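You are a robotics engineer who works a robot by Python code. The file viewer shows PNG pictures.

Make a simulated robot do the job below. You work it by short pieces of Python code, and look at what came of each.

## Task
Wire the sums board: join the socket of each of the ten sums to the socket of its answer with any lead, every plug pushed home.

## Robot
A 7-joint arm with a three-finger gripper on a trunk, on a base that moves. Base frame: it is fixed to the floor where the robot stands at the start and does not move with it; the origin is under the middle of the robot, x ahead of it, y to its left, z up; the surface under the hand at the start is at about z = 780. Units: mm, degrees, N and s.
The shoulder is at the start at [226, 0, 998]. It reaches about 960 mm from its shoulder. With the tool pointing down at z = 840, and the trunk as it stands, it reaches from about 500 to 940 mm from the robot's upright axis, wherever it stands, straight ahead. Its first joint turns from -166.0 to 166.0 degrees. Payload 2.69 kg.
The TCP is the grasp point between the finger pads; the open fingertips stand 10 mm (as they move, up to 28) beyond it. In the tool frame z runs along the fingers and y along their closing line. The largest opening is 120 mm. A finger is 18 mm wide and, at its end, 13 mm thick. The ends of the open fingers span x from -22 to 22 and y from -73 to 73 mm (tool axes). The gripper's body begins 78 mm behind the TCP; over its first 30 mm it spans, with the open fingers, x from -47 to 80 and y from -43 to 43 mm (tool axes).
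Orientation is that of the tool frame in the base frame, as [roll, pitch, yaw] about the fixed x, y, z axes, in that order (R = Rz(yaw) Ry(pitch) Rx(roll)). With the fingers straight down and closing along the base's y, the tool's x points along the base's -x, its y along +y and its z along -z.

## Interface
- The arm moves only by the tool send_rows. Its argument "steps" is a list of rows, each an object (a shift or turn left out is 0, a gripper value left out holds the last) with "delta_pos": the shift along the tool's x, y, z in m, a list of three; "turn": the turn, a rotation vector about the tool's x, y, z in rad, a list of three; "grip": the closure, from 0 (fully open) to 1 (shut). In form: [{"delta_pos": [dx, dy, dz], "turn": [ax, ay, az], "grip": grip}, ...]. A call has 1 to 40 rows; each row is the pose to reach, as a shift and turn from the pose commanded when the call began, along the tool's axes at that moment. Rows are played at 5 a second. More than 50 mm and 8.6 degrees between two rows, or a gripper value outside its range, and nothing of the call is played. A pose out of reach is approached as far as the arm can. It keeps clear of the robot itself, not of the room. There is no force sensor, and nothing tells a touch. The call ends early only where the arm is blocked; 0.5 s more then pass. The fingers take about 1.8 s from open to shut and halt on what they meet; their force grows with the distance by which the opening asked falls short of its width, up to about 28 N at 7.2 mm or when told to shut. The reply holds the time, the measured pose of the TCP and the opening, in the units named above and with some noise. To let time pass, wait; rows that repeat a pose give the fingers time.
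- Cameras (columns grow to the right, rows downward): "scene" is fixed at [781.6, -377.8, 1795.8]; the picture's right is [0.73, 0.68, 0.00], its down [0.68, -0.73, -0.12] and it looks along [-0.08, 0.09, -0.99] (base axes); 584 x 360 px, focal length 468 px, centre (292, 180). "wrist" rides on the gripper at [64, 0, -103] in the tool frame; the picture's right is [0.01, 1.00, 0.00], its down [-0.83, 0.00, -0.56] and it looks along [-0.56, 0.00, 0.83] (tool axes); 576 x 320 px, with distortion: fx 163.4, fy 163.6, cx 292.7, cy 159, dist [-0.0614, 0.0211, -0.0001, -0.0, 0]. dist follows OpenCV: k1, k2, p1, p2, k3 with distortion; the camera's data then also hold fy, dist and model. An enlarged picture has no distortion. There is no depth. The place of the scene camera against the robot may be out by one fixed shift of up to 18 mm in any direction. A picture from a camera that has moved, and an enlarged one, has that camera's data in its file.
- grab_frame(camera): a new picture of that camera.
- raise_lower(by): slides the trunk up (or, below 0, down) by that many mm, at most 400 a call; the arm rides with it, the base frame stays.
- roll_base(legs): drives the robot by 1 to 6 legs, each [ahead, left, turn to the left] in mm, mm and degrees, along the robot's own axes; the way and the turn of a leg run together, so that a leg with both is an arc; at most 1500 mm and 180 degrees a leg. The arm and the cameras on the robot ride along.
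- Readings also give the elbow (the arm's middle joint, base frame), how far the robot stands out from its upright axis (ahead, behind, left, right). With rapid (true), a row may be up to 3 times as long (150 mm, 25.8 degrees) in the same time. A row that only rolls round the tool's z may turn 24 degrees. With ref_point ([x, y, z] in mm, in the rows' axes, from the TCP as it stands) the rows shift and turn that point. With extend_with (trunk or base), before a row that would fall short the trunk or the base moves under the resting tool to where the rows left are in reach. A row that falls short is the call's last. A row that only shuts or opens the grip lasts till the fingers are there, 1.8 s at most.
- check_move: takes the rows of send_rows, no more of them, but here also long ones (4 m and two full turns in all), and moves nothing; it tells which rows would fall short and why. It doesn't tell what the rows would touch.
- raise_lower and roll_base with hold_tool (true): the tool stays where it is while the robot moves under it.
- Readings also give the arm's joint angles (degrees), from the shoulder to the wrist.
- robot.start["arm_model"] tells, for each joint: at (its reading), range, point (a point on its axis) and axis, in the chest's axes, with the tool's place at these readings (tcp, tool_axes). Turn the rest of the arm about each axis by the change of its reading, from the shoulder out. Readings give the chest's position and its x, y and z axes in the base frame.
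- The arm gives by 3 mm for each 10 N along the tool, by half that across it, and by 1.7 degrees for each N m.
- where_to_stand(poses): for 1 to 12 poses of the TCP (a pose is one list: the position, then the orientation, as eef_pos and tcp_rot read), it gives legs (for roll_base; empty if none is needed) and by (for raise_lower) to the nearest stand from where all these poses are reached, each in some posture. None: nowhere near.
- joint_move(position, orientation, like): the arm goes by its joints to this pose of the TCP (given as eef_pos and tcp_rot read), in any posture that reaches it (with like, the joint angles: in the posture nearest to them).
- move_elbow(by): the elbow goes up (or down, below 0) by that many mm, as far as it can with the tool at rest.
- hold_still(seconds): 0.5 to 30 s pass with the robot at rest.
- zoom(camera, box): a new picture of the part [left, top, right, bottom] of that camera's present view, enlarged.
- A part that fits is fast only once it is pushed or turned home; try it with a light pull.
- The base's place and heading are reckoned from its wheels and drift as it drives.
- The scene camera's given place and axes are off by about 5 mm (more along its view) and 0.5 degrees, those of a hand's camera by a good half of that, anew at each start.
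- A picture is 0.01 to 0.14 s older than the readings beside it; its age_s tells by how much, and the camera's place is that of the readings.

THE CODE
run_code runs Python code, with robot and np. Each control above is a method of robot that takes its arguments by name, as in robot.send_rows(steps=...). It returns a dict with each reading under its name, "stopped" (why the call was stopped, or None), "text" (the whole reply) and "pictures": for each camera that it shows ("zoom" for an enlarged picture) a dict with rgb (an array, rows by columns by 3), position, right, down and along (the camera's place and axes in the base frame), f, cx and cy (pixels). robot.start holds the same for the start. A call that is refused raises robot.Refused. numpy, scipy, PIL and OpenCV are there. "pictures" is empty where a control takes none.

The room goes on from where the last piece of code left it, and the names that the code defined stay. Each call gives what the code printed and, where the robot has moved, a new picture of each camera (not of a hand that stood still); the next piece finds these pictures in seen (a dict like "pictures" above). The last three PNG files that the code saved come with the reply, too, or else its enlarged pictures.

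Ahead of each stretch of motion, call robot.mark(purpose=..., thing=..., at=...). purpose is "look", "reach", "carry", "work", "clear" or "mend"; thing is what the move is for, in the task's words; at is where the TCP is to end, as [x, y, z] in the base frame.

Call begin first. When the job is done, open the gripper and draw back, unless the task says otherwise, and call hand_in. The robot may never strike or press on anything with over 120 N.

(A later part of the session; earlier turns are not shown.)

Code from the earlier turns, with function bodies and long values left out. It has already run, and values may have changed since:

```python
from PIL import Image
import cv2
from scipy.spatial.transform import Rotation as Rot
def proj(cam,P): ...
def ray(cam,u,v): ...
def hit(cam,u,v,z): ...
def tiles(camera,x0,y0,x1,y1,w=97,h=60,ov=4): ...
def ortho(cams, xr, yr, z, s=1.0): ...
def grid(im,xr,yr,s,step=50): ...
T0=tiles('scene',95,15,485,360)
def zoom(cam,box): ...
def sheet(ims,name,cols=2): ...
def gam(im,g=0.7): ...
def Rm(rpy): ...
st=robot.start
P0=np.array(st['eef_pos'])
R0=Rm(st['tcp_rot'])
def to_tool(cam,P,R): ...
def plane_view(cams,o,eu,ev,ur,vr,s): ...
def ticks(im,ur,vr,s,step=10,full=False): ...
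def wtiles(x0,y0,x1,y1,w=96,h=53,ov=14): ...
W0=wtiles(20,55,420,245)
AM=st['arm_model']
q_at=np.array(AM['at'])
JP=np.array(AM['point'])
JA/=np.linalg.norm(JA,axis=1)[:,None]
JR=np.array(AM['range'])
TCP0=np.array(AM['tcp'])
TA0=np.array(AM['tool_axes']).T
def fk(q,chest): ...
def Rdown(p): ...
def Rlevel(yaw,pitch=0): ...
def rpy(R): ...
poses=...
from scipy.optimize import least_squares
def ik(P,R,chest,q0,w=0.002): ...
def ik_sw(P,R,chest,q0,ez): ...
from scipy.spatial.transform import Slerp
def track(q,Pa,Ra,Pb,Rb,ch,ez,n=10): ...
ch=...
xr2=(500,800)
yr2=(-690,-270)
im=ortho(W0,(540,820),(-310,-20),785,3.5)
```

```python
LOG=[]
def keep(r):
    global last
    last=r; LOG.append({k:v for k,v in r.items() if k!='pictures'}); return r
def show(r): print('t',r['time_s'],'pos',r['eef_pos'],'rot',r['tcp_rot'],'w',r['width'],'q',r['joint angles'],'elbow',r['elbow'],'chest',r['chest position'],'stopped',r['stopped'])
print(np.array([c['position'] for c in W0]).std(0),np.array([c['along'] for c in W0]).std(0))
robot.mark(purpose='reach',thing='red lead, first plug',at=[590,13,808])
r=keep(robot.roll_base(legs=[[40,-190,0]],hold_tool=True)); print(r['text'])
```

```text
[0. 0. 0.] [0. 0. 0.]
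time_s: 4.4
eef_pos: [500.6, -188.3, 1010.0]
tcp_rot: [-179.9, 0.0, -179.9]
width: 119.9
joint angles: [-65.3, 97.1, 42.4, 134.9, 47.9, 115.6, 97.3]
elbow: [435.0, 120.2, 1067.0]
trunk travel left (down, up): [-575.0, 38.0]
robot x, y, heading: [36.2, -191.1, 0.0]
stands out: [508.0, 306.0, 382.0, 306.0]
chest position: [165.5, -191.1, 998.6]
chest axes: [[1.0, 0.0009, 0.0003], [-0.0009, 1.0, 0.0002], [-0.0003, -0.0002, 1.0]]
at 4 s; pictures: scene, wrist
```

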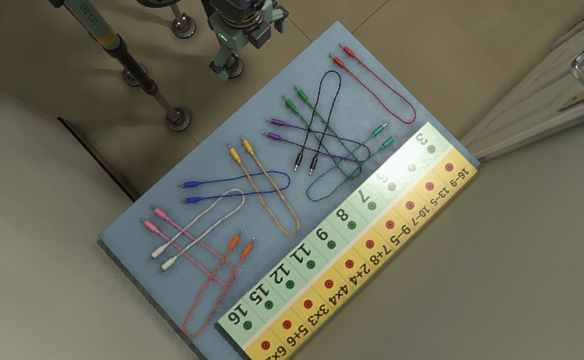

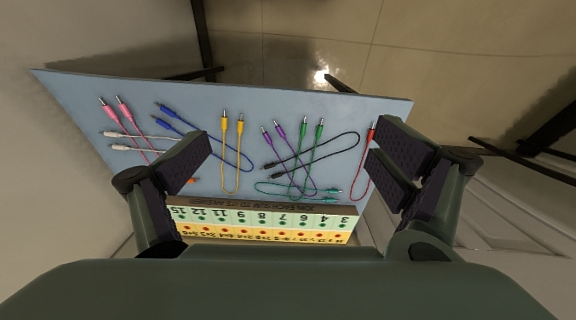

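```python
VIEWS={}
def state(r=None):
    r=r or last
    return np.array(r['eef_pos'],float),Rm(r['tcp_rot'])
def fullw():
    return wtiles(0,0,576-14,320-14)
VIEWS['v1']=dict(tiles=wtiles(20,55,420,245),r=LOG[-1])
ch=np.array(last['chest position'])
Ph=np.array([595,-20,900.]);Rh=Rdown(180)
q,e=ik_sw(Ph,Rh,ch,np.array([-88,98,87,122,-98,-88,146.]),1080); print(q,e)
try:
    r=keep(robot.joint_move(position=Ph.tolist(),orientation=rpy(Rh),like=q.tolist())); show(r)
except robot.Refused as ex: print('refused',ex)
```

```text
[ -92.07  101.42   73.    124.88 -109.2   -97.    144.3 ] 8.310776442943703e-13
refused it found no way there; nothing moved
at 4 s; pictures: scene, wrist, 112_zoom.png, 113_zoom.png, 114_zoom.png
```

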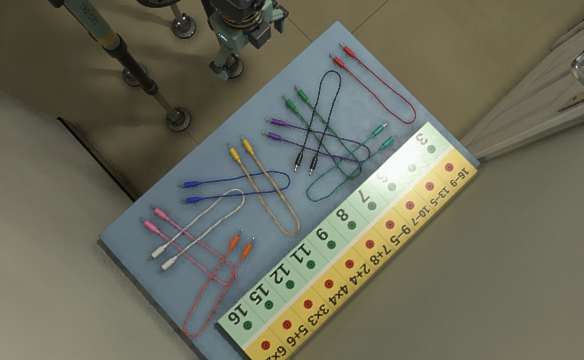

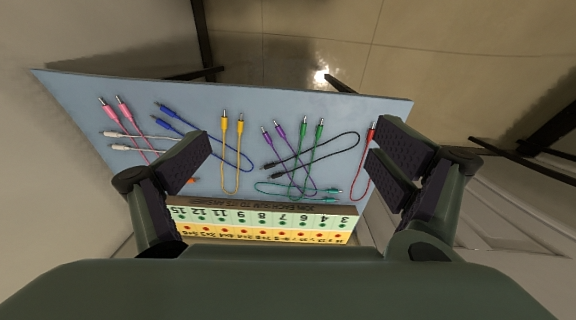

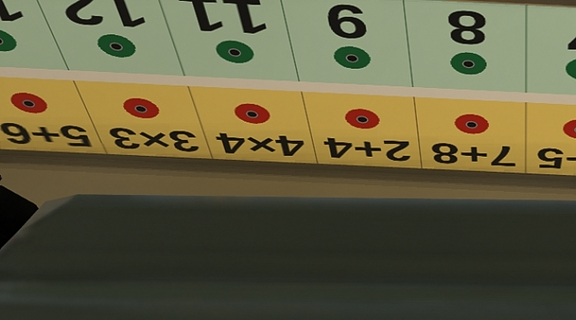

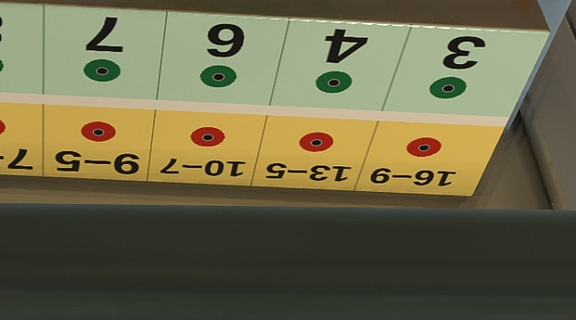

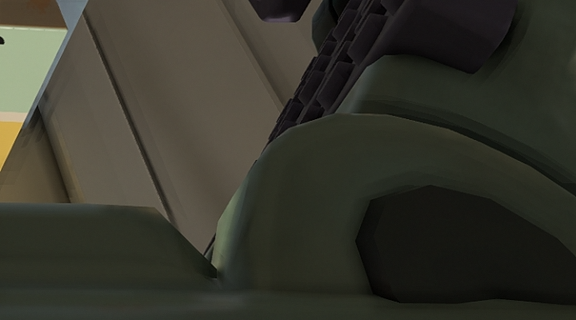

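```python
qa=np.array(last['joint angles']); qb=q.copy()
def dev(q1,q2):
    ps=np.array([fk(q1+(q2-q1)*t,ch)[0] for t in np.linspace(0,1,21)])
    a,b=ps[0],ps[-1]; d=b-a; t=np.clip((ps-a)@d/(d@d),0,1)
    return np.linalg.norm(ps-a-t[:,None]*d,axis=1).max(), ps[:,2].min()-min(a[2],b[2]), ps
print(dev(qa,qb))
for t in (.4,.5,.6,.65):
    qm=qa+(qb-qa)*t; P,R,pts,_=fk(qm,ch)
    print(t,qm.round(),P,R[:,2],R[:,0],dev(qa,qm)[:2],dev(qm,qb)[:2])
```

```text
(np.float64(340.96983955868274), np.float64(0.0), array([[ 500.88, -187.99, 1010.38],
       [ 478.89, -228.74, 1013.04],
       [ 458.68, -267.99, 1028.15],
       [ 444.42, -303.87, 1054.83],
       [ 439.71, -334.46, 1090.74],
       [ 447.06, -357.94, 1132.33],
       [ 467.61, -372.77, 1175.23],
       [ 500.9 , -377.79, 1214.71],
       [ 544.92, -372.44, 1246.22],
       [ 596.23, -356.85, 1265.9 ],
       [ 650.38, -331.9 , 1271.07],
       [ 702.38, -299.17, 1260.49],
       [ 747.24, -260.83, 1234.58],
       [ 780.54, -219.46, 1195.33],
       [ 798.92, -177.76, 1146.16],
       [ 800.41, -138.28, 1091.5 ],
       [ 784.68, -103.11, 1036.35],
       [ 753.03,  -73.63,  985.69],
       [ 708.19,  -50.37,  944.  ],
       [ 654.01,  -32.92,  914.75],
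       [ 595.  ,  -20.  ,  900.  ]]))
0.4 [-76.  99.  55. 131. -15.  31. 116.] [ 544.92 -372.44 1246.22] [-0.05 -0.99  0.15] [-0.76  0.13  0.64] (np.float64(105.85198987577398), np.float64(-0.428810589106547)) (np.float64(240.58629495377357), np.float64(0.0))
0.5 [-79.  99.  58. 130. -31.   9. 121.] [ 650.38 -331.9  1271.07] [ 0.35 -0.89  0.3 ] [-0.59  0.04  0.81] (np.float64(160.98507897671578), np.float64(-0.2281830386486945)) (np.float64(181.76106275673433), np.float64(0.0))
0.6 [-81. 100.  61. 129. -46. -12. 126.] [ 747.24 -260.83 1234.58] [ 0.73 -0.66  0.2 ] [-0.3  -0.04  0.95] (np.float64(219.07073260621158), np.float64(0.0)) (np.float64(123.38086033132515), np.float64(0.0))
0.65 [-83. 100.  62. 128. -54. -23. 128.] [ 780.54 -219.46 1195.33] [ 0.85 -0.52  0.06] [-0.1  -0.06  0.99] (np.float64(246.9035582591004), np.float64(0.0)) (np.float64(96.38157897105525), np.float64(0.0))
at 4 s; pictures: none, as the robot has not moved
```

```python
from scipy.optimize import minimize
def cost(qm):
    d1,s1,p1=dev(qa,qm); d2,s2,p2=dev(qm,qb)
    L=np.linalg.norm(np.diff(p1,axis=0),axis=1).sum()+np.linalg.norm(np.diff(p2,axis=0),axis=1).sum()
    return L+20*max(0,d1-175)+20*max(0,d2-175)+20*max(0,qm[5]+12)+20*max(0,-s1-20)+20*max(0,-s2-20)+0.02*np.sum((qm-(qa+qb)/2)**2)+20*max(0,qm[3]-140)+10*max(0,1000-fk(qm,ch)[2][3][2])
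s=minimize(cost,qa+(qb-qa)*.55,method='Nelder-Mead',options=dict(maxiter=1200))
qm=s.x; P,R,pts,_=fk(qm,ch); print(qm,P,R[:,2],pts[3],dev(qa,qm)[:2],dev(qm,qb)[:2],s.fun)
print(dev(qa,qm)[2][::4],dev(qm,qb)[2][::4])
```

```text
[-117.55   93.61   96.68  140.    -11.25   -2.94  113.23] [693.64 -37.68 939.45] [ 0.93 -0.33 -0.14] [ 130.29  143.9  1017.16] (np.float64(119.58634109205018), np.float64(0.0)) (np.float64(105.66004849095344), np.float64(-20.000516498011393)) 1046.8467052820959
[[ 500.88 -187.99 1010.38]
 [ 477.23 -244.54  988.73]
 [ 497.7  -286.8  1006.46]
 [ 571.91 -275.8  1030.69]
 [ 660.15 -185.85 1017.13]
 [ 693.64  -37.68  939.45]] [[693.64 -37.68 939.45]
 [729.02  19.58 937.94]
 [734.89  51.93 916.07]
 [711.57  50.81 890.28]
 [662.42  21.05 880.  ]
 [595.   -20.   900.  ]]
at 4 s; pictures: none, as the robot has not moved
```

```python
def cost2(qm):
    return cost(qm)+200*max(0,qm[5]+14)+100*max(0,-97-qm[0])+100*max(0,qm[3]-135)+5*max(0,1000-fk(qm,ch)[0][2])
s=minimize(cost2,np.array([-90,97,75,132,-25,-15,120.]),method='Nelder-Mead',options=dict(maxiter=1000))
qm=s.x; P,R,pts,_=fk(qm,ch); print(qm,P,R[:,2],pts[3],dev(qa,qm)[:2],dev(qm,qb)[:2],s.fun)
d1=dev(qa,qm);d2=dev(qm,qb)
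print(d1[2][::4],d2[2][::4])
if d1[0]<185 and d2[0]<185 and min(d1[2][:,2].min(),d2[2][:,2].min())>875 and max(d1[2][:,0].max(),d2[2][:,0].max())<850:
    try:
        r=keep(robot.joint_move(position=P.tolist(),orientation=rpy(R),like=qm.tolist())); show(r)
        VIEWS['v2']=dict(tiles=wtiles(60,0,520,245),r=LOG[-1])
        r=keep(robot.joint_move(position=Ph.tolist(),orientation=rpy(Rh),like=qb.tolist())); show(r)
    except robot.Refused as ex: print('refused',ex)
Image.new('RGB',(8,8)).save('n.png')
```

```text
[-92.8   90.16  89.4  134.27  -4.06 -14.37 124.05] [ 785.77 -149.11 1000.  ] [ 0.89 -0.46 -0.01] [ 283.15  170.2  1000.  ] (np.float64(174.99999814248352), np.float64(-2.0165374372894576)) (np.float64(120.76981833067681), np.float64(-10.98072008475242)) 986.8966529824635
[[ 500.88 -187.99 1010.38]
 [ 486.   -270.42 1000.37]
 [ 512.39 -331.34 1033.27]
 [ 594.57 -339.56 1071.89]
 [ 705.1  -275.49 1069.74]
 [ 785.77 -149.11 1000.  ]] [[ 785.77 -149.11 1000.  ]
 [ 810.98  -77.18  988.29]
 [ 801.11  -22.42  952.51]
 [ 756.      3.31  912.58]
 [ 683.07    0.18  889.95]
 [ 595.    -20.    900.  ]]
t 7.9 pos [785.7, -149.1, 1000.5] rot [-90.5, -59.3, -116.6] w 119.9 q [-92.7, 89.6, 89.7, 134.3, -2.8, -14.6, 123.6] elbow [282.9, 169.8, 994.4] chest [164.6, -189.0, 998.6] stopped None
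t 10.9 pos [595.0, -20.5, 900.4] rot [-180.0, 0.0, 0.1] w 119.9 q [-91.4, 99.4, 72.3, 125.2, -108.0, -98.7, 143.4] elbow [288.6, 163.9, 1070.3] chest [166.0, -189.6, 1001.5] stopped None
at 11 s; pictures: scene, wrist, n.png
```

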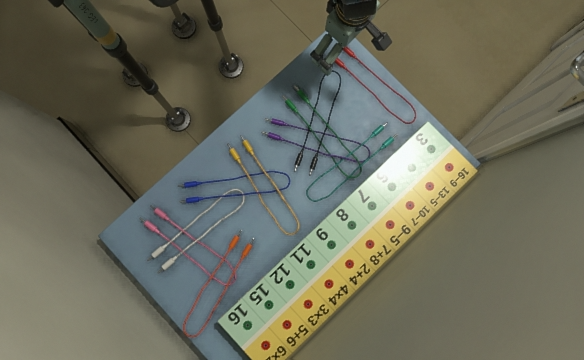

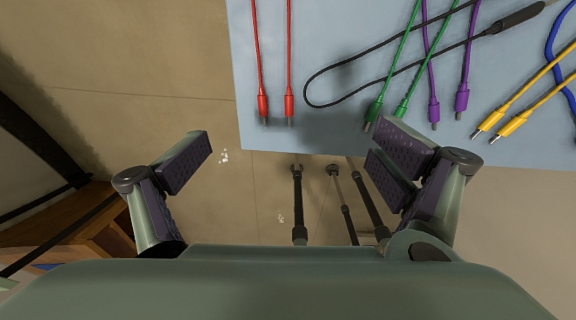

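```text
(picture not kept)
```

```python
VIEWS['v3']=dict(tiles=wtiles(215,0,560,165),r=LOG[-1])
im3=ortho(VIEWS['v3']['tiles'],(490,760),(-380,70),786,3)
Image.fromarray(grid(gam(im3),(490,760),(-380,70),3)).save('a.png')
im2=ortho(VIEWS['v2']['tiles'],(700,1020),(-680,70),820,2)
Image.fromarray(grid(gam(im2),(700,1020),(-680,70),2)).save('b.png')
a=zoom('wrist',[240,80,312,135]); b=zoom('scene',[300,0,400,80])
sheet([gam(a['rgb']),gam(b['rgb'])],'c.png')
```

```text
at 11 s; pictures: a.png, b.png, c.png
```

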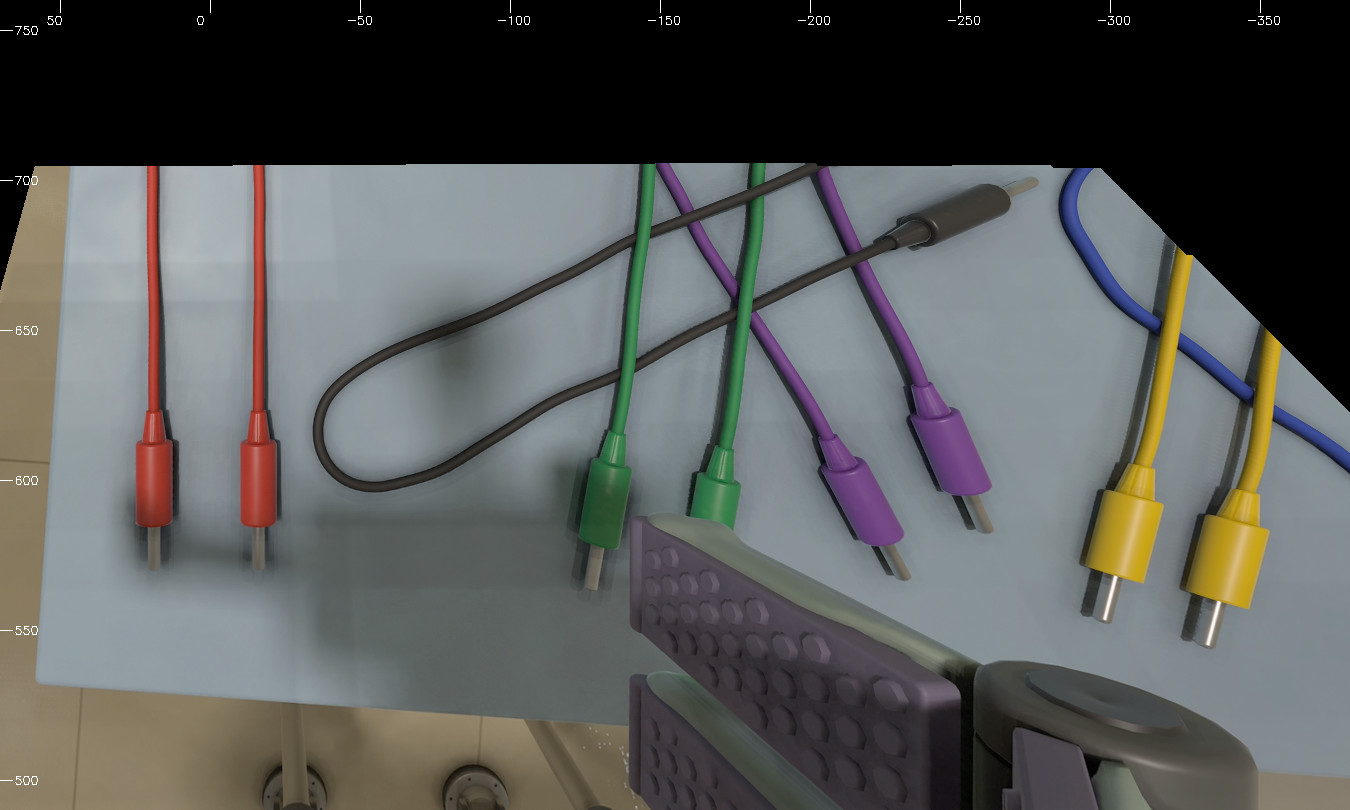

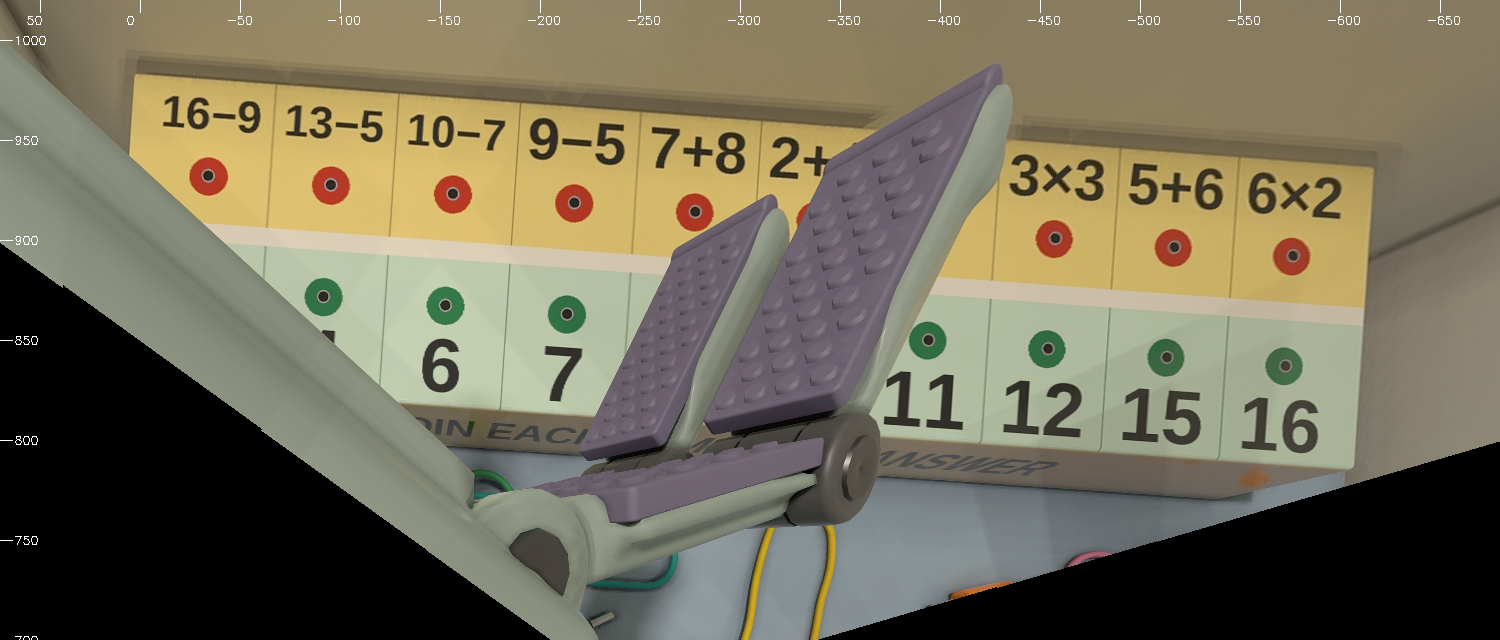

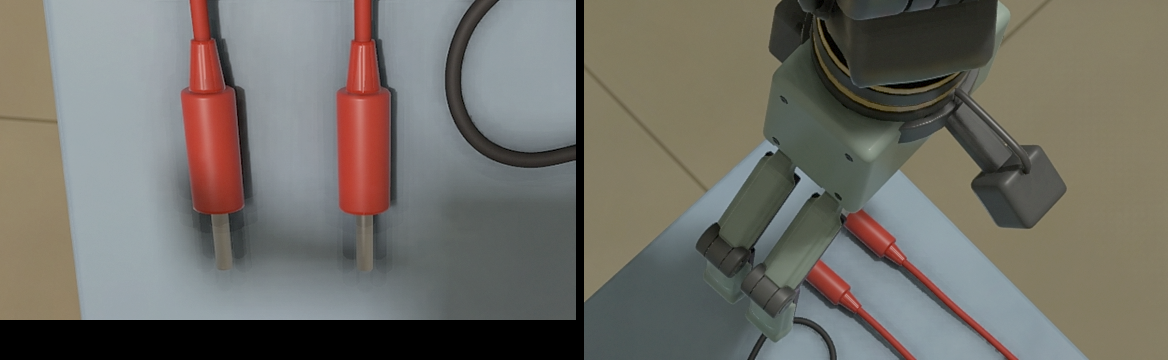

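```python
from scipy.ndimage import map_coordinates, gaussian_filter1d
from scipy.spatial import ConvexHull
def unit(v): v=np.asarray(v,float); return v/np.linalg.norm(v)
def virt(cams,C,half=35,s=6,up=(1,0,0)):
    pos=cams[0]['position']; al=unit(np.array(C)-pos); D=np.linalg.norm(np.array(C)-pos)
    dn=-np.array(up,float); dn=unit(dn-al*(dn@al)); rt=np.cross(dn,al)
    use=[]
    for c in cams:
        uv,z=proj(c,np.array(C)); H,W=c['rgb'].shape[:2]; m=half*2.5*c['f']/max(z,1)
        if z>0 and -m<uv[0]<W+m and -m<uv[1]<H+m: use.append(c)
    im=plane_view(use,np.array(C,float),rt,dn,(-half,half),(-half,half),s)
    return dict(rgb=im,position=pos,right=rt,down=dn,along=al,f=D*s,cx=half*s+.5,cy=half*s+.5)
PR,PL,PIN,PINR=6.0,27.0,15.0,2.0
def basis(a):
    e1=unit(np.cross(a,[0.3,0.2,0.93]) if abs(a@unit([0.3,0.2,0.93]))<.9 else np.cross(a,[1,0,0])); return e1,np.cross(a,e1)
def sil(cam,C,a,r=None,L=None,n=9):
    # silhouette 3D points of the body: two sides and both rims' outer arcs
    r=r or PR; L=L or PL
    v=cam['position']-C; vp=v-a*(v@a); d=np.linalg.norm(vp); e1=vp/d; e2=np.cross(a,e1)
    ph=np.arccos(r/d); pts=[];kind=[];nrm=[]
    for sg in (1,-1):
        o=e1*np.cos(ph)+sg*e2*np.sin(ph)
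        for s_ in np.linspace(-L/2+2,L/2-2,n): pts.append(C+a*s_+o*r); nrm.append(o); kind.append(0 if sg>0 else 1)
    for sg in (1,-1):
        vis=(v@a-sg*L/2)*sg>0
        for an in np.radians([-58,-48,-38,38,48,58] if sg<0 else [-55,-45,-35,-28,28,35,45,55]):
            o=(-e1 if vis else e1)*np.cos(an)+e2*np.sin(an)
            p=C+a*sg*L/2+o*r; tg=np.cross(a,o); nn=unit(np.cross(tg,p-cam['position'])); nn*=np.sign(nn@a*sg)
            pts.append(p); nrm.append(nn); kind.append(2 if sg>0 else 3)
    return np.array(pts),np.array(nrm),np.array(kind)
def samp(img,uv): return np.stack([map_coordinates(img[...,k].astype(np.float32),[uv[...,1]-.5,uv[...,0]-.5],order=1,mode='nearest') for k in range(3)],-1)
def feat(rgb,mode):
    if mode=='white': return rgb.mean(-1)/60+(rgb[...,0]-rgb[...,2])/(rgb.mean(-1)+15)*4
    if mode=='black': return -rgb.mean(-1)/60
    c=(rgb-rgb.mean(-1,keepdims=True))/(rgb.mean(-1,keepdims=True)+25)
    return c@mode
def edges(cam,C,a,col,rng,r=None,L=None):
    pts,nrm,kind=sil(cam,C,a,r,L); ts=np.arange(-rng,rng+.01,.1)
    uv,_=proj(cam,pts[:,None]+nrm[:,None]*ts[None,:,None]); rgb=samp(cam['rgb'],uv)
    if col in('white','black'): mode=col
    else:
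        ci=samp(cam['rgb'],proj(cam,C+np.linspace(-6,6,7)[:,None]*a)[0]).mean(0); mode=unit(ci-ci.mean())
    g=-gaussian_filter1d(feat(rgb,mode),3,axis=1,order=1,mode='nearest')
    k=g.argmax(1); st_=g.max(1)
    return uv[np.arange(len(k)),k], st_/max(np.percentile(st_,70),1e-6), kind
def fit_plug(cam,C,a,col,Bt,Br,rngs=(5,3,1.5,1),mask=None,freedim=False):
    C=np.array(C,float); a=unit(a); r,L=PR,PL
    for rng in rngs:
        uv,w,kind=edges(cam,C,a,col,rng,r,L); w=np.clip(w,0,1)*(w>.3)
        if mask is not None: w=w*mask(sil(cam,C,a,r,L)[0],kind)
        def pose(x):
            return C+x[:len(Bt)]@np.array(Bt), Rot.from_rotvec(x[len(Bt):len(Bt)+len(Br)]@np.array(Br).reshape(-1,3)*.05).apply(a)
        sc=np.linalg.norm(C-cam['position'])/cam['f']
        def f(x):
            C2,a2=pose(x); pts,nrm,_=sil(cam,C2,a2,r+(x[-2] if freedim else 0),L+(x[-1] if freedim else 0))
            p,_=proj(cam,pts); n=proj(cam,pts+nrm*.1)[0]-p; n/=np.linalg.norm(n,axis=1)[:,None]
            return np.r_[((uv-p)*n).sum(1)*sc*w,x*.01]
        s=least_squares(f,np.zeros(len(Bt)+len(Br)+2*freedim),loss='soft_l1',f_scale=.15)
        C,a=pose(s.x)
        if freedim: r+=s.x[-2];L+=s.x[-1]
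    res=s.fun[:len(w)]
    return dict(C=C,a=a,r=r,L=L,rms=np.sqrt((res**2).sum()/max((w**2).sum(),1e-6)),uv=uv,w=w)
def draw_plug(cam,F,g=.7):
    im=gam(cam['rgb'],g).copy(); C,a=F['C'],F['a']
    p,_=proj(cam,sil(cam,C,a,F['r'],F['L'])[0])
    for x in p: cv2.circle(im,(int(x[0]),int(x[1])),1,(255,255,0),-1)
    t,_=proj(cam,C+a*(F['L']/2+PIN)); cv2.drawMarker(im,(int(t[0]),int(t[1])),(255,0,255),cv2.MARKER_CROSS,9,1)
    return im
def dirv(t): return np.array([np.cos(np.radians(t)),np.sin(np.radians(t)),0])
def ang(a): return np.degrees(np.arctan2(a[1],a[0]))
def m2w(px,py): return np.array([1020-py/1.6,220-px/1.6,786])
EX,EY,EZ=np.eye(3)
INIT={'red_l':(330,688,180),'red_r':(383,688,180),'green_l':(562,699,174),'green_r':(617,707,176),'purple_l':(696,695,208),'purple_r':(740,671,202),
'black_f':(714,503,294),'black_n':(740,550,292),'teal_f':(480,363,85),'teal_n':(472,416,85),'yellow_l':(828,716,170),'yellow_r':(881,728,170),
'blue_l':(1063,767,231),'blue_r':(1097,722,231),'white_f':(1309,631,265),'white_n':(1304,684,265),'pink_l':(1205,773,185),'pink_r':(1259,767,185),'orange_f':(1091,467,101),'orange_n':(1101,518,101)}
FS={};ims=[]
for k,(px,py,t) in INIT.items():
    C=m2w(px,py); v=virt(T0,C,32,4); F=fit_plug(v,C,dirv(t),k.split('_')[0],[EX,EY],[EZ],rngs=(2.5,1.5,1),freedim=True)
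    FS[k]=F; print(k,F['C'],round(ang(F['a']),1),round(F['r'],2),round(F['L'],2),round(F['rms'],2)); ims.append(draw_plug(v,F))
sheet(ims,'a.png',5)
```

```text
Traceback (most recent call last):
  File "code15", line 79, in <module>
    C=m2w(px,py); v=virt(T0,C,32,4); F=fit_plug(v,C,dirv(t),k.split('_')[0],[EX,EY],[EZ],rngs=(2.5,1.5,1),freedim=True)
                                       ~~~~~~~~^^^^^^^^^^^^^^^^^^^^^^^^^^^^^^^^^^^^^^^^^^^^^^^^^^^^^^^^^^^^^^^^^^^^^^^^
  File "code15", line 50, in fit_plug
    uv,w,kind=edges(cam,C,a,col,rng,r,L); w=np.clip(w,0,1)*(w>.3)
              ~~~~~^^^^^^^^^^^^^^^^^^^^^
  File "code15", line 44, in edges
    g=-gaussian_filter1d(feat(rgb,mode),3,axis=1,order=1,mode='nearest')
                         ~~~~^^^^^^^^^^
  File "code15", line 34, in feat
    if mode=='white': return rgb.mean(-1)/60+(rgb[...,0]-rgb[...,2])/(rgb.mean(-1)+15)*4
       ^^^^^^^^^^^^^
ValueError: The truth value of an array with more than one element is ambiguous. Use a.any() or a.all()
at 11 s; pictures: none, as the robot has not moved
```

```python
def feat(rgb,mode):
    if isinstance(mode,str):
        if mode=='white': return rgb.mean(-1)/60+(rgb[...,0]-rgb[...,2])/(rgb.mean(-1)+15)*4
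        return -rgb.mean(-1)/60
    c=(rgb-rgb.mean(-1,keepdims=True))/(rgb.mean(-1,keepdims=True)+25)
    return c@mode
FS={};ims=[]
for k,(px,py,t) in INIT.items():
    C=m2w(px,py); v=virt(T0,C,32,4); F=fit_plug(v,C,dirv(t),k.split('_')[0],[EX,EY],[EZ],rngs=(2.5,1.5,1),freedim=True)
    FS[k]=F; print(k,F['C'],round(ang(F['a']),1),round(F['r'],2),round(F['L'],2),round(F['rms'],2)); ims.append(draw_plug(v,F))
sheet(ims,'a.png',5)
```

```text
red_l [589.92  14.09 786.  ] 179.8 5.58 25.1 0.13
red_r [590.03 -19.6  786.  ] 179.9 5.58 25.16 0.13
green_l [ 583.2  -131.12  786.  ] 171.1 5.53 24.65 0.16
green_r [ 578.98 -165.02  786.  ] 174.1 5.49 25.55 0.15
purple_l [ 584.53 -213.94  786.  ] -152.1 5.58 25.48 0.13
purple_r [ 600.69 -242.32  786.  ] -157.0 5.63 25.51 0.13
black_f [ 705.09 -227.02  786.  ] -64.9 6.55 24.32 0.17
black_n [ 676.69 -244.79  786.  ] -66.8 6.4 28.44 0.3
teal_f [793.16 -80.49 786.  ] 83.8 5.64 25.11 0.08
teal_n [759.93 -76.14 786.  ] 83.9 5.67 25.42 0.07
yellow_l [ 573.31 -297.3   786.  ] 165.9 5.69 25.4 0.18
yellow_r [ 565.23 -330.07  786.  ] 166.4 5.71 25.29 0.19
blue_l [ 541.69 -442.79  786.  ] -129.4 5.66 25.85 0.15
blue_r [ 568.22 -464.37  786.  ] -129.5 5.64 25.76 0.14
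white_f [ 626.14 -597.1   786.  ] -96.0 5.9 25.9 0.07
white_n [ 592.54 -593.98  786.  ] -96.6 5.9 25.86 0.05
pink_l [ 538.33 -532.53  786.  ] -174.4 6.23 25.93 0.17
pink_r [ 541.63 -566.35  786.  ] -173.8 6.2 25.85 0.13
orange_f [ 728.33 -461.11  786.  ] 102.0 5.78 25.68 0.05
orange_n [ 696.31 -467.25  786.  ] 102.1 5.78 25.8 0.07
at 11 s; pictures: a.png
```

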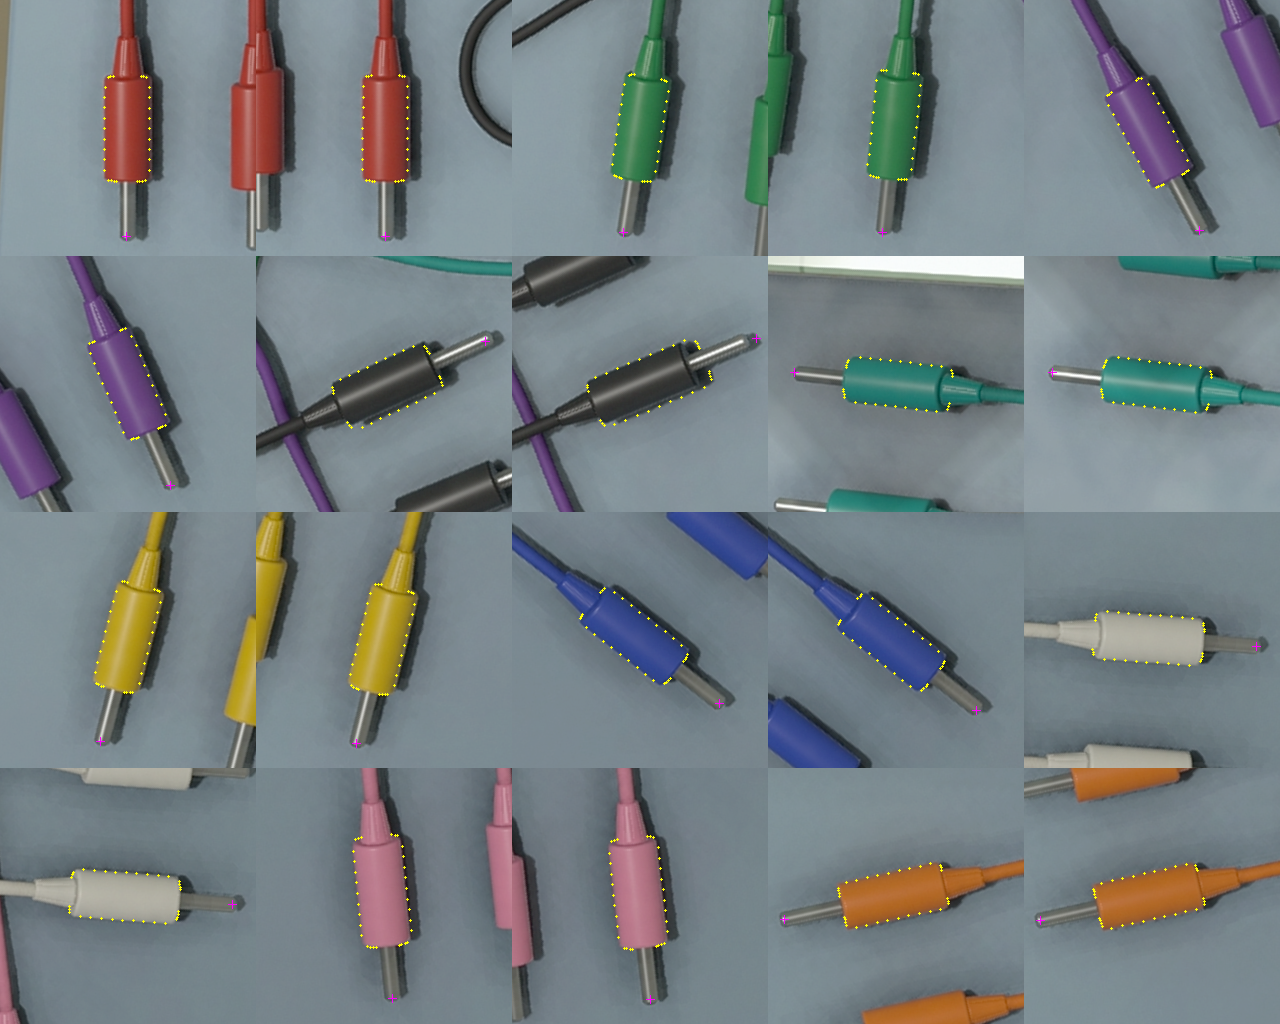

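```python
PL=26.0
OBS=[]  # (view, name, point on the ray in the reported frame, reported camera position)
def add(view,name,pt,pos,w=1): OBS.append((view,name,np.array(pt),np.array(pos),w))
for k,F in FS.items():
    if not k.startswith('black'): add('scene',k,F['C'],T0[0]['position'])
ims=[]
for vn,names,off in (('v1',['red_r','green_l','green_r','purple_l','purple_r','teal_f','teal_n','yellow_l','yellow_r','blue_l','blue_r','white_f','white_n','pink_l','pink_r'],None),
                 ('v3',['red_l','red_r','green_l','purple_l','purple_r','yellow_l','yellow_r'],None)):
    tl=VIEWS[vn]['tiles']
    for k in names:
        C=FS[k]['C']+(np.array([8,4+0.02*FS[k]['C'][1],0]) if vn=='v3' else np.array([-1.5,1+0.012*FS[k]['C'][1],0]))
        v=virt(tl,C,32,4); F=fit_plug(v,C,FS[k]['a'],k.split('_')[0],[EX,EY],[EZ],rngs=(5,4,2.5,1.5,1),freedim=True)
        print(vn,k,F['C']-FS[k]['C'],round(F['r'],2),round(F['L'],2),round(F['rms'],2)); ims.append(draw_plug(v,F))
        if F['rms']<.25 and abs(F['L']-26)<1.3: add(vn,k,F['C'],tl[0]['position'])
sheet(ims,'a.png',6)
def disc(cams,C,row,z=820,R=16,s=6):
    # centre of the coloured disc on plane z
    C=np.array([C[0],C[1],z],float)
    for it in range(3):
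        use=[c for c in cams if (lambda u,zz:zz>0 and -200<u[0]<780 and -200<u[1]<560)(*proj(c,C))]
        if not use: return None
        im=plane_view(use,C,-EY,-EX,(-R,R),(-R,R),s).astype(np.float32)
        an=np.radians(np.arange(0,360,10)); rs=np.arange(5.5,14,.1) if it==0 else np.arange(7.5,11.5,.1)
        uv=np.stack([R*s+.5+np.cos(an)[:,None]*rs*s,R*s+.5+np.sin(an)[:,None]*rs*s],-1)
        rgb=samp(im,uv); f=rgb[...,1] if row==0 else rgb[...,0]
        g=gaussian_filter1d(f,2.5,axis=1,order=1,mode='nearest'); rr=rs[g.argmax(1)]
        px,py=np.cos(an)*rr,np.sin(an)*rr
        q_=least_squares(lambda x:np.hypot(px-x[0],py-x[1])-x[2],[0,0,9.3],loss='cauchy',f_scale=.15)
        C=C-EY*q_.x[0]-EX*q_.x[1]
    return C,q_.x[2],np.median(np.abs(q_.fun)),(np.abs(q_.fun)<.3).mean()
sc0=robot.start['pictures']['scene']
def back(P,pos,z): return pos+(P-pos)*(z-pos[2])/(P[2]-pos[2])
for row in (0,1):
  for c in range(10):
    px,py=((402.5+97.05*c,148+6.2*c) if row==0 else (396.5+97.05*c,236.5+6.25*c))
    P=m2w(px,py);P[2]=785; P=back(P,sc0['position'],820)
    d=disc(T0,P,row); add('scene',f's{row}{c}',d[0],sc0['position'],.5 if c<3 else 1); o=f'{row}{c} {d[0]} r{d[1]:.2f} {d[3]:.2f}'
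    px,py=((393+107*c,48+8.5*c) if row==0 else (386+107*c,147+8.3*c))
    P=m2w(px,py);P[2]=785; P=back(P,W0[0]['position'],820)+[-2,0,0]
    d=disc(VIEWS['v1']['tiles'],P,row)
    if d and d[3]>.8: add('v1',f's{row}{c}',d[0],VIEWS['v1']['tiles'][0]['position']); o+=f' | v1 {d[0]} r{d[1]:.2f}'
    px,py=((208+120.5*c,176+8.9*c) if row==0 else (203+120.3*c,288+8.6*c))
    d=disc(VIEWS['v2']['tiles'],[1020-py/2,70-px/2],row)
    if d and d[3]>.8: add('v2',f's{row}{c}',d[0],VIEWS['v2']['tiles'][0]['position']); o+=f' | v2 {d[0]} r{d[1]:.2f}'
    print(o)
```

```text
v1 red_r [0.32 3.7  0.  ] 5.74 22.71 0.18
v1 green_l [0.3  0.51 0.  ] 5.6 23.2 0.15
v1 green_r [ 0.03 -0.26  0.  ] 5.64 23.65 0.16
v1 purple_l [-0.8 -0.4  0. ] 5.81 23.38 0.15
v1 purple_r [-0.51 -0.92  0.  ] 5.77 23.08 0.14
v1 teal_f [4.49 2.47 0.  ] 5.66 26.2 0.19
v1 teal_n [2.67 2.45 0.  ] 5.68 26.09 0.2
v1 yellow_l [-0.44 -2.93  0.  ] 6.02 22.15 0.21
v1 yellow_r [-0.41 -3.22  0.  ] 5.9 22.47 0.14
v1 blue_l [-2.53 -3.6   0.  ] 5.66 26.01 0.11
v1 blue_r [-2.21 -3.74  0.  ] 5.67 25.93 0.11
v1 white_f [-2.25 -4.    0.  ] 6.0 24.94 0.03
v1 white_n [-2.62 -3.78  0.  ] 5.95 25.44 0.03
v1 pink_l [-2.08 -4.24  0.  ] 5.87 25.77 0.1
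v1 pink_r [-2.32 -3.83  0.  ] 5.97 25.76 0.13
v3 red_l [9.59 4.82 0.  ] 5.74 26.33 0.11
v3 red_r [9.56 3.68 0.  ] 5.83 26.44 0.04
v3 green_l [ 8.98 -0.43  0.  ] 5.87 25.61 0.14
v3 purple_l [ 8.86 -3.4   0.  ] 5.85 26.39 0.1
v3 purple_r [ 9.31 -4.48  0.  ] 5.86 26.38 0.09
v3 yellow_l [ 8.36 -7.23  0.  ] 5.96 26.76 0.06
v3 yellow_r [ 8.03 -8.74  0.  ] 6.01 26.87 0.04
00 [922.69 -43.36 820.  ] r9.15 1.00 | v1 [928.94 -40.3  820.  ] r9.38 | v2 [931.98 -34.02 820.  ] r9.57
01 [ 918.95 -101.66  820.  ] r9.12 1.00 | v1 [ 924.34 -100.28  820.  ] r9.28 | v2 [927.42 -95.26 820.  ] r9.51
02 [ 915.2 -160.1  820. ] r9.14 0.94 | v1 [ 919.74 -160.22  820.  ] r9.29 | v2 [ 922.98 -156.25  820.  ] r9.49
03 [ 911.45 -218.47  820.  ] r9.17 1.00 | v1 [ 915.16 -219.85  820.  ] r9.32 | v2 [ 918.51 -216.81  820.  ] r9.50
04 [ 907.7  -276.93  820.  ] r9.13 1.00 | v1 [ 910.48 -279.36  820.  ] r9.26 | v2 [ 914.01 -277.13  820.  ] r9.43
05 [ 903.93 -335.53  820.  ] r9.12 1.00 | v1 [ 906.08 -338.82  820.  ] r9.25
06 [ 900.17 -394.13  820.  ] r9.16 1.00 | v1 [ 901.53 -397.98  820.  ] r9.24
07 [ 896.41 -452.72  820.  ] r9.13 0.94 | v1 [ 896.95 -456.96  820.  ] r9.20 | v2 [ 900.71 -456.87  820.  ] r9.35
08 [ 892.64 -511.53  820.  ] r9.11 1.00 | v2 [ 896.27 -516.38  820.  ] r9.31
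09 [ 888.87 -570.3   820.  ] r9.16 1.00 | v2 [ 891.93 -575.58  820.  ] r9.35
10 [869.27 -39.81 820.  ] r9.17 1.00 | v1 [874.29 -36.66 820.  ] r9.33
11 [865.48 -98.08 820.  ] r9.15 1.00 | v1 [869.85 -96.69 820.  ] r9.26 | v2 [871.69 -91.56 820.  ] r9.50
12 [ 861.72 -156.56  820.  ] r9.17 1.00 | v1 [ 865.3  -156.62  820.  ] r9.22 | v2 [ 867.34 -152.51  820.  ] r9.51
13 [ 857.96 -214.9   820.  ] r9.20 1.00 | v1 [ 860.86 -216.27  820.  ] r9.34 | v2 [ 862.98 -213.17  820.  ] r9.51
14 [ 854.17 -273.4   820.  ] r9.14 0.97 | v1 [ 856.28 -275.85  820.  ] r9.24
15 [ 850.37 -332.04  820.  ] r9.13 0.97 | v1 [ 851.83 -335.31  820.  ] r9.23
16 [ 846.6  -390.65  820.  ] r9.17 1.00 | v1 [ 847.39 -394.48  820.  ] r9.26 | v2 [ 849.95 -393.61  820.  ] r9.43
17 [ 842.8  -449.22  820.  ] r9.14 0.94 | v1 [ 842.92 -453.52  820.  ] r9.22 | v2 [ 845.62 -453.23  820.  ] r9.36
18 [ 838.98 -508.04  820.  ] r9.12 1.00 | v1 [ 838.65 -512.56  820.  ] r9.18 | v2 [ 841.36 -512.74  820.  ] r9.31
19 [ 835.18 -566.87  820.  ] r9.18 1.00 | v2 [ 837.09 -571.84  820.  ] r9.36
at 11 s; pictures: a.png
```

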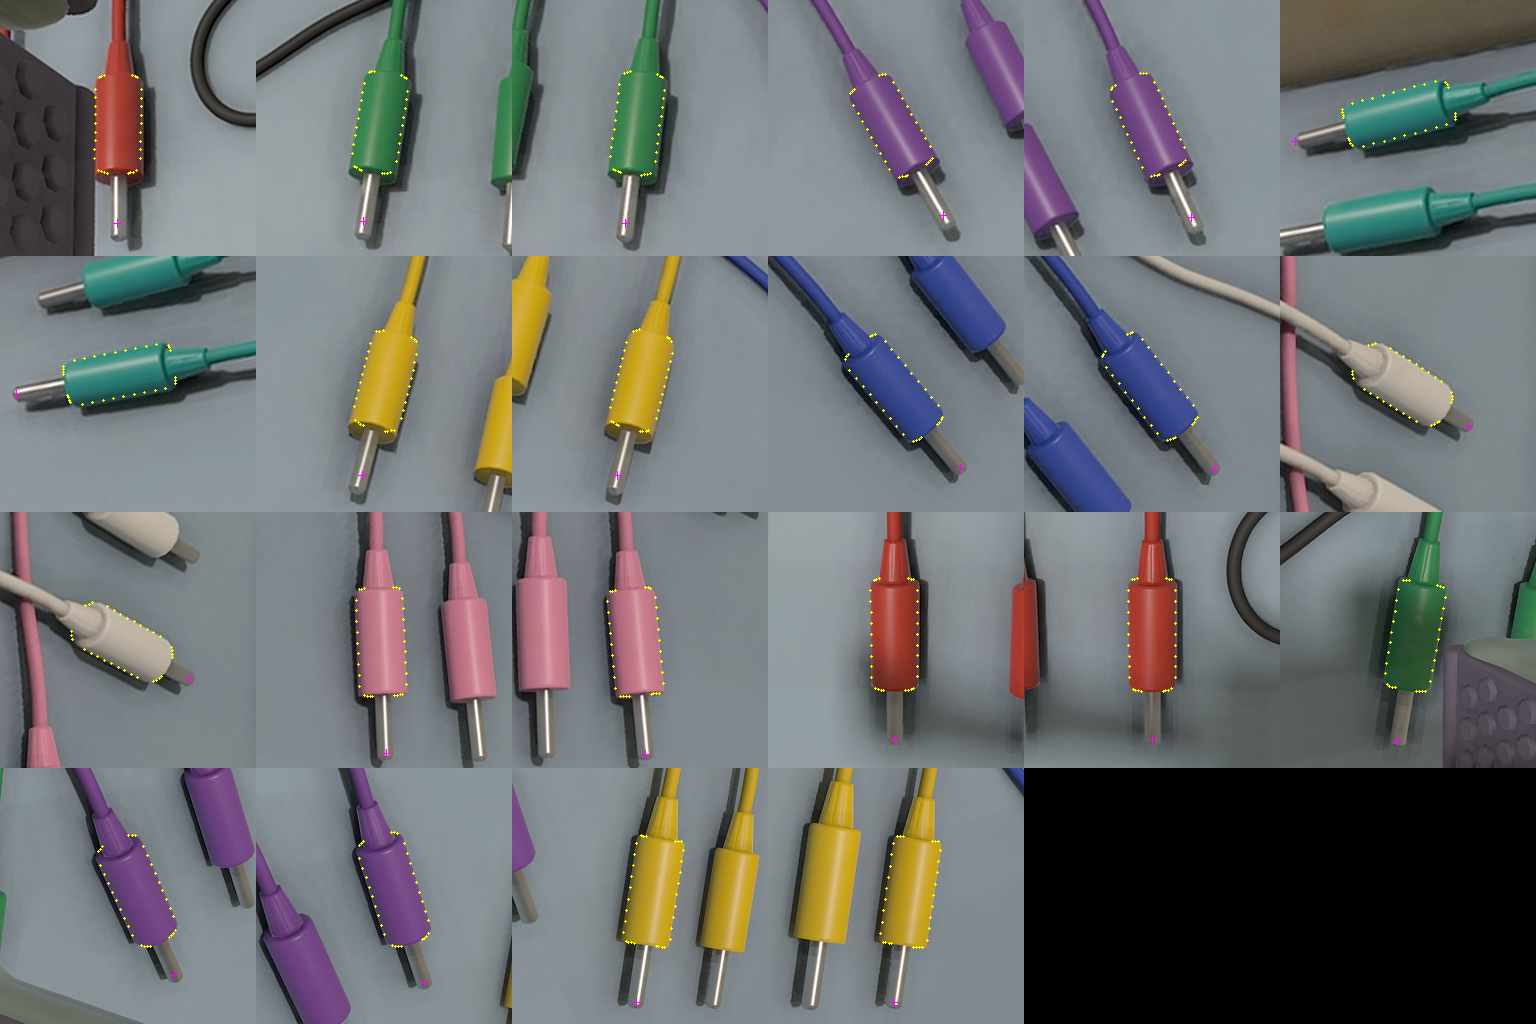

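```python
tl=VIEWS['v1']['tiles']
for k in ['red_r','green_l','green_r','purple_l','purple_r','yellow_l','yellow_r']:
    C=FS[k]['C']+np.array([-1.5,1+0.012*FS[k]['C'][1],0]); v=virt(tl,C,32,4)
    F=fit_plug(v,C,FS[k]['a'],k.split('_')[0],[EX,EY],[EZ],rngs=(4,2.5,1.5,1),mask=lambda p,kind:kind!=2)
    add('v1',k,F['C'],tl[0]['position'],.7)
def BA(verbose=True,sp=.25,sr=.04):
    views=sorted({o[0] for o in OBS if o[0]!='scene'}); names=sorted({o[1] for o in OBS if o[1][0]!='s'})
    RT={v:Rm(VIEWS[v]['r']['tcp_rot']) for v in views}
    x0=np.r_[np.zeros(12),786,[872,-38,-4.2,820,59.5,54.5],np.zeros(6*len(views)),np.concatenate([np.mean([o[2][:2] for o in OBS if o[1]==n],0) for n in names])]
    iv=19; ip=iv+6*len(views)
    def sock(b,row,c):
        u=dirv(b[2]); v=np.array([u[1],-u[0],0]); return np.array([b[0],b[1],b[3]])+v*c*b[4]+u*(1-row)*b[5]
    D=np.array([unit(o[2]-o[3]) for o in OBS]); PO=np.array([o[3] for o in OBS]); Wt=np.array([o[4] for o in OBS])
    idx={v:np.array([i for i,o in enumerate(OBS) if o[0]==v]) for v in views+['scene']}
    def f(x):
        b=x[13:19]; pts={n:np.r_[x[ip+2*i:ip+2*i+2],x[12]] for i,n in enumerate(names)}
        for row in (0,1):
            for c in range(10): pts[f's{row}{c}']=sock(b,row,c)
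        X=np.array([pts[o[1]] for o in OBS]); d=D.copy(); p=PO.copy()
        d[idx['scene']]=Rot.from_rotvec(np.radians(x[9:12])).apply(d[idx['scene']]); p[idx['scene']]+=x[6:9]
        for j,v in enumerate(views):
            e=x[iv+6*j:iv+6*j+6]
            d[idx[v]]=Rot.from_rotvec(np.radians(RT[v]@x[3:6]+e[3:])).apply(d[idx[v]]); p[idx[v]]+=RT[v]@x[:3]+e[:3]
        r=np.cross(X-p,d)*Wt[:,None]/.15
        e=x[iv:ip].reshape(-1,6)
        return np.r_[r.ravel(),x[:3]/3,x[3:6]/.35,x[6:9]/12,x[9:12]/.5,(e[:,:3]/sp).ravel(),(e[:,3:]/sr).ravel()]
    s=least_squares(f,x0,loss='soft_l1',f_scale=2.5)
    x=s.x; cov=np.linalg.inv(s.jac.T@s.jac); sd=np.sqrt(np.diag(cov))
    res=np.linalg.norm(s.fun[:3*len(OBS)].reshape(-1,3),axis=1)*.15
    if verbose:
        print('wrist',x[:6],sd[:6]);print('scene',x[6:12],sd[6:12]);print('plug z',x[12],sd[12]);print('board',x[13:19],sd[13:19])
        for j,v in enumerate(views): print(v,x[iv+6*j:iv+6*j+6],'res',res[idx[v]].mean().round(2),res[idx[v]].max().round(2))
        print('scene res',res[idx['scene']].mean())
    global CAL,SOCK,ZP,BYAW,PLUGS
    CAL=x[:12].copy(); ZP=x[12]; BYAW=x[15]; SOCK=np.array([[sock(x[13:19],r,c) for c in range(10)] for r in (0,1)])
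    PLUGS={n:np.r_[x[ip+2*i:ip+2*i+2],x[12]] for i,n in enumerate(names)}
BA()
print(PLUGS['red_r'],SOCK[0,0])
```

```text
wrist [-8.31  2.98  4.83  0.41  0.02 -0.4 ] [0.36 0.25 0.38 0.04 0.06 0.04]
scene [ 0.85 -6.87  0.95  0.51 -0.26  0.35] [1.5  1.01 1.5  0.05 0.09 0.05]
plug z 786.7496035139255 0.6064036806113653
board [872.88 -35.84  -3.38 819.7   58.86  53.78] [0.59 0.34 0.05 0.49 0.11 0.12]
v1 [ 0.07  0.02 -0.01  0.02  0.01 -0.03] res 0.12 0.59
v2 [-0.03 -0.15 -0.01 -0.02  0.02  0.01] res 0.05 0.1
v3 [-0.04  0.13  0.01  0.01  0.    0.01] res 0.06 0.15
scene res 0.0672729898068937
[592.73 -17.76 786.75] [926.57 -39.02 819.7 ]
at 11 s; pictures: none, as the robot has not moved
```

```python
def fixw(cam,r=None):
    P,R=state(r); c=dict(cam); Q=Rot.from_rotvec(np.radians(R@CAL[3:6])).as_matrix()
    c['position']=cam['position']+R@CAL[:3]
    for k in('right','down','along'): c[k]=Q@cam[k]
    return c
def fixs(cam):
    c=dict(cam); Q=Rot.from_rotvec(np.radians(CAL[9:12])).as_matrix(); c['position']=cam['position']+CAL[6:9]
    for k in('right','down','along'): c[k]=Q@cam[k]
    return c
wl=zoom('wrist',[110,110,230,210]); wr=zoom('wrist',[350,105,470,220])
P,R=state(); ims=[]
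for c,y in ((wl,-60),(wr,60)):
    ct=to_tool(fixw(c),P,R)
    ims.append(ticks(gam(plane_view([ct],[0,y,0],[1,0,0],[0,0,1],(-35,35),(-50,25),8),.5),(-35,35),(-50,25),8))
print(ct['position'])
sheet(ims,'s.png')
```

```text
[ 57.39   3.3  -98.07]
at 11 s; pictures: s.png
```

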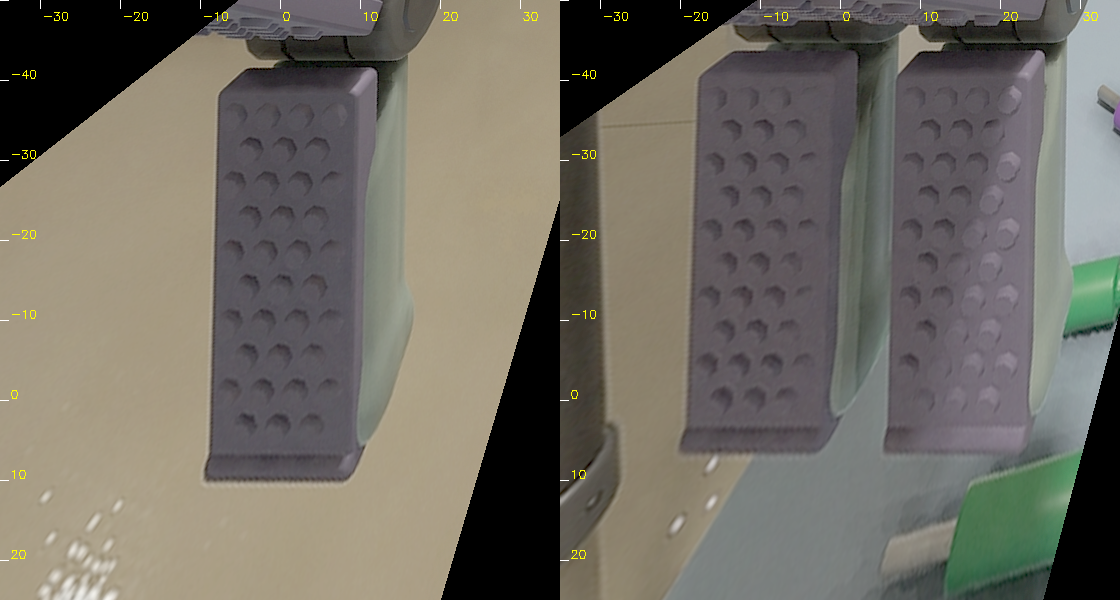

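```python
def cit(cam,r):
    P,R=state(r); c=to_tool(cam,P,R); return c['position'],c['right']*57.3,c['along']*100
print(cit(W0[0],st))
for v in VIEWS: print(v,cit(VIEWS[v]['tiles'][0],VIEWS[v]['r']),VIEWS[v]['r']['eef_pos'],VIEWS[v]['r']['tcp_rot'])
g=robot.grab_frame(camera='wrist'); print(g['text'],{k:v for k,v in g['pictures']['wrist'].items() if k!='rgb'})
print({k:v for k,v in seen['wrist'].items() if k!='rgb'})
for v in VIEWS:
    r=VIEWS[v]['r']; print(fk(np.array(r['joint angles']),np.array(r['chest position']))[0],r['eef_pos'])
```

```text
(array([  65.5 ,   -1.88, -104.  ]), array([ 0.17, 57.3 , -0.01]), array([-55.67,   0.19,  83.08]))
v1 (array([  64.  ,   -0.77, -102.7 ]), array([ 0.31, 57.3 , -0.11]), array([-55.63,   0.45,  83.09])) [500.6, -188.3, 1010.0] [-179.9, 0.0, -179.9]
v2 (array([  63.55,    0.01, -102.8 ]), array([ 0.22, 57.3 ,  0.01]), array([-55.62,   0.21,  83.11])) [785.7, -149.1, 1000.5] [-90.5, -59.3, -116.6]
v3 (array([  65.7 ,    0.31, -102.9 ]), array([ 0.19, 57.3 ,  0.04]), array([-55.78,   0.12,  83.  ])) [595.0, -20.5, 900.4] [-180.0, 0.0, 0.1]
taken {'position': array([ 660.7,  -20.7, 1003.3]), 'right': array([ 0.01, -1.  , -0.  ]), 'down': array([-0.83, -0.  ,  0.56]), 'along': array([-0.56, -0.  , -0.83]), 'f': 163.4, 'cx': 292.7, 'cy': 159.0, 'fy': 163.6, 'dist': array([-0.06,  0.02, -0.  , -0.  ,  0.  ]), 'model': 'radial', 'age_s': 0.033}
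{'position': array([ 660.7,  -20.7, 1003.3]), 'right': array([ 0.01, -1.  , -0.  ]), 'down': array([-0.83, -0.  ,  0.56]), 'along': array([-0.56, -0.  , -0.83]), 'f': 163.4, 'cx': 292.7, 'cy': 159.0, 'fy': 163.6, 'dist': array([-0.06,  0.02, -0.  , -0.  ,  0.  ]), 'model': 'radial', 'age_s': 0.033}
[ 500.88 -187.99 1010.38] [500.6, -188.3, 1010.0]
[ 785.24 -147.28  998.34] [785.7, -149.1, 1000.5]
[595.27 -19.84 900.65] [595.0, -20.5, 900.4]
at 11 s; pictures: none, as the robot has not moved
```

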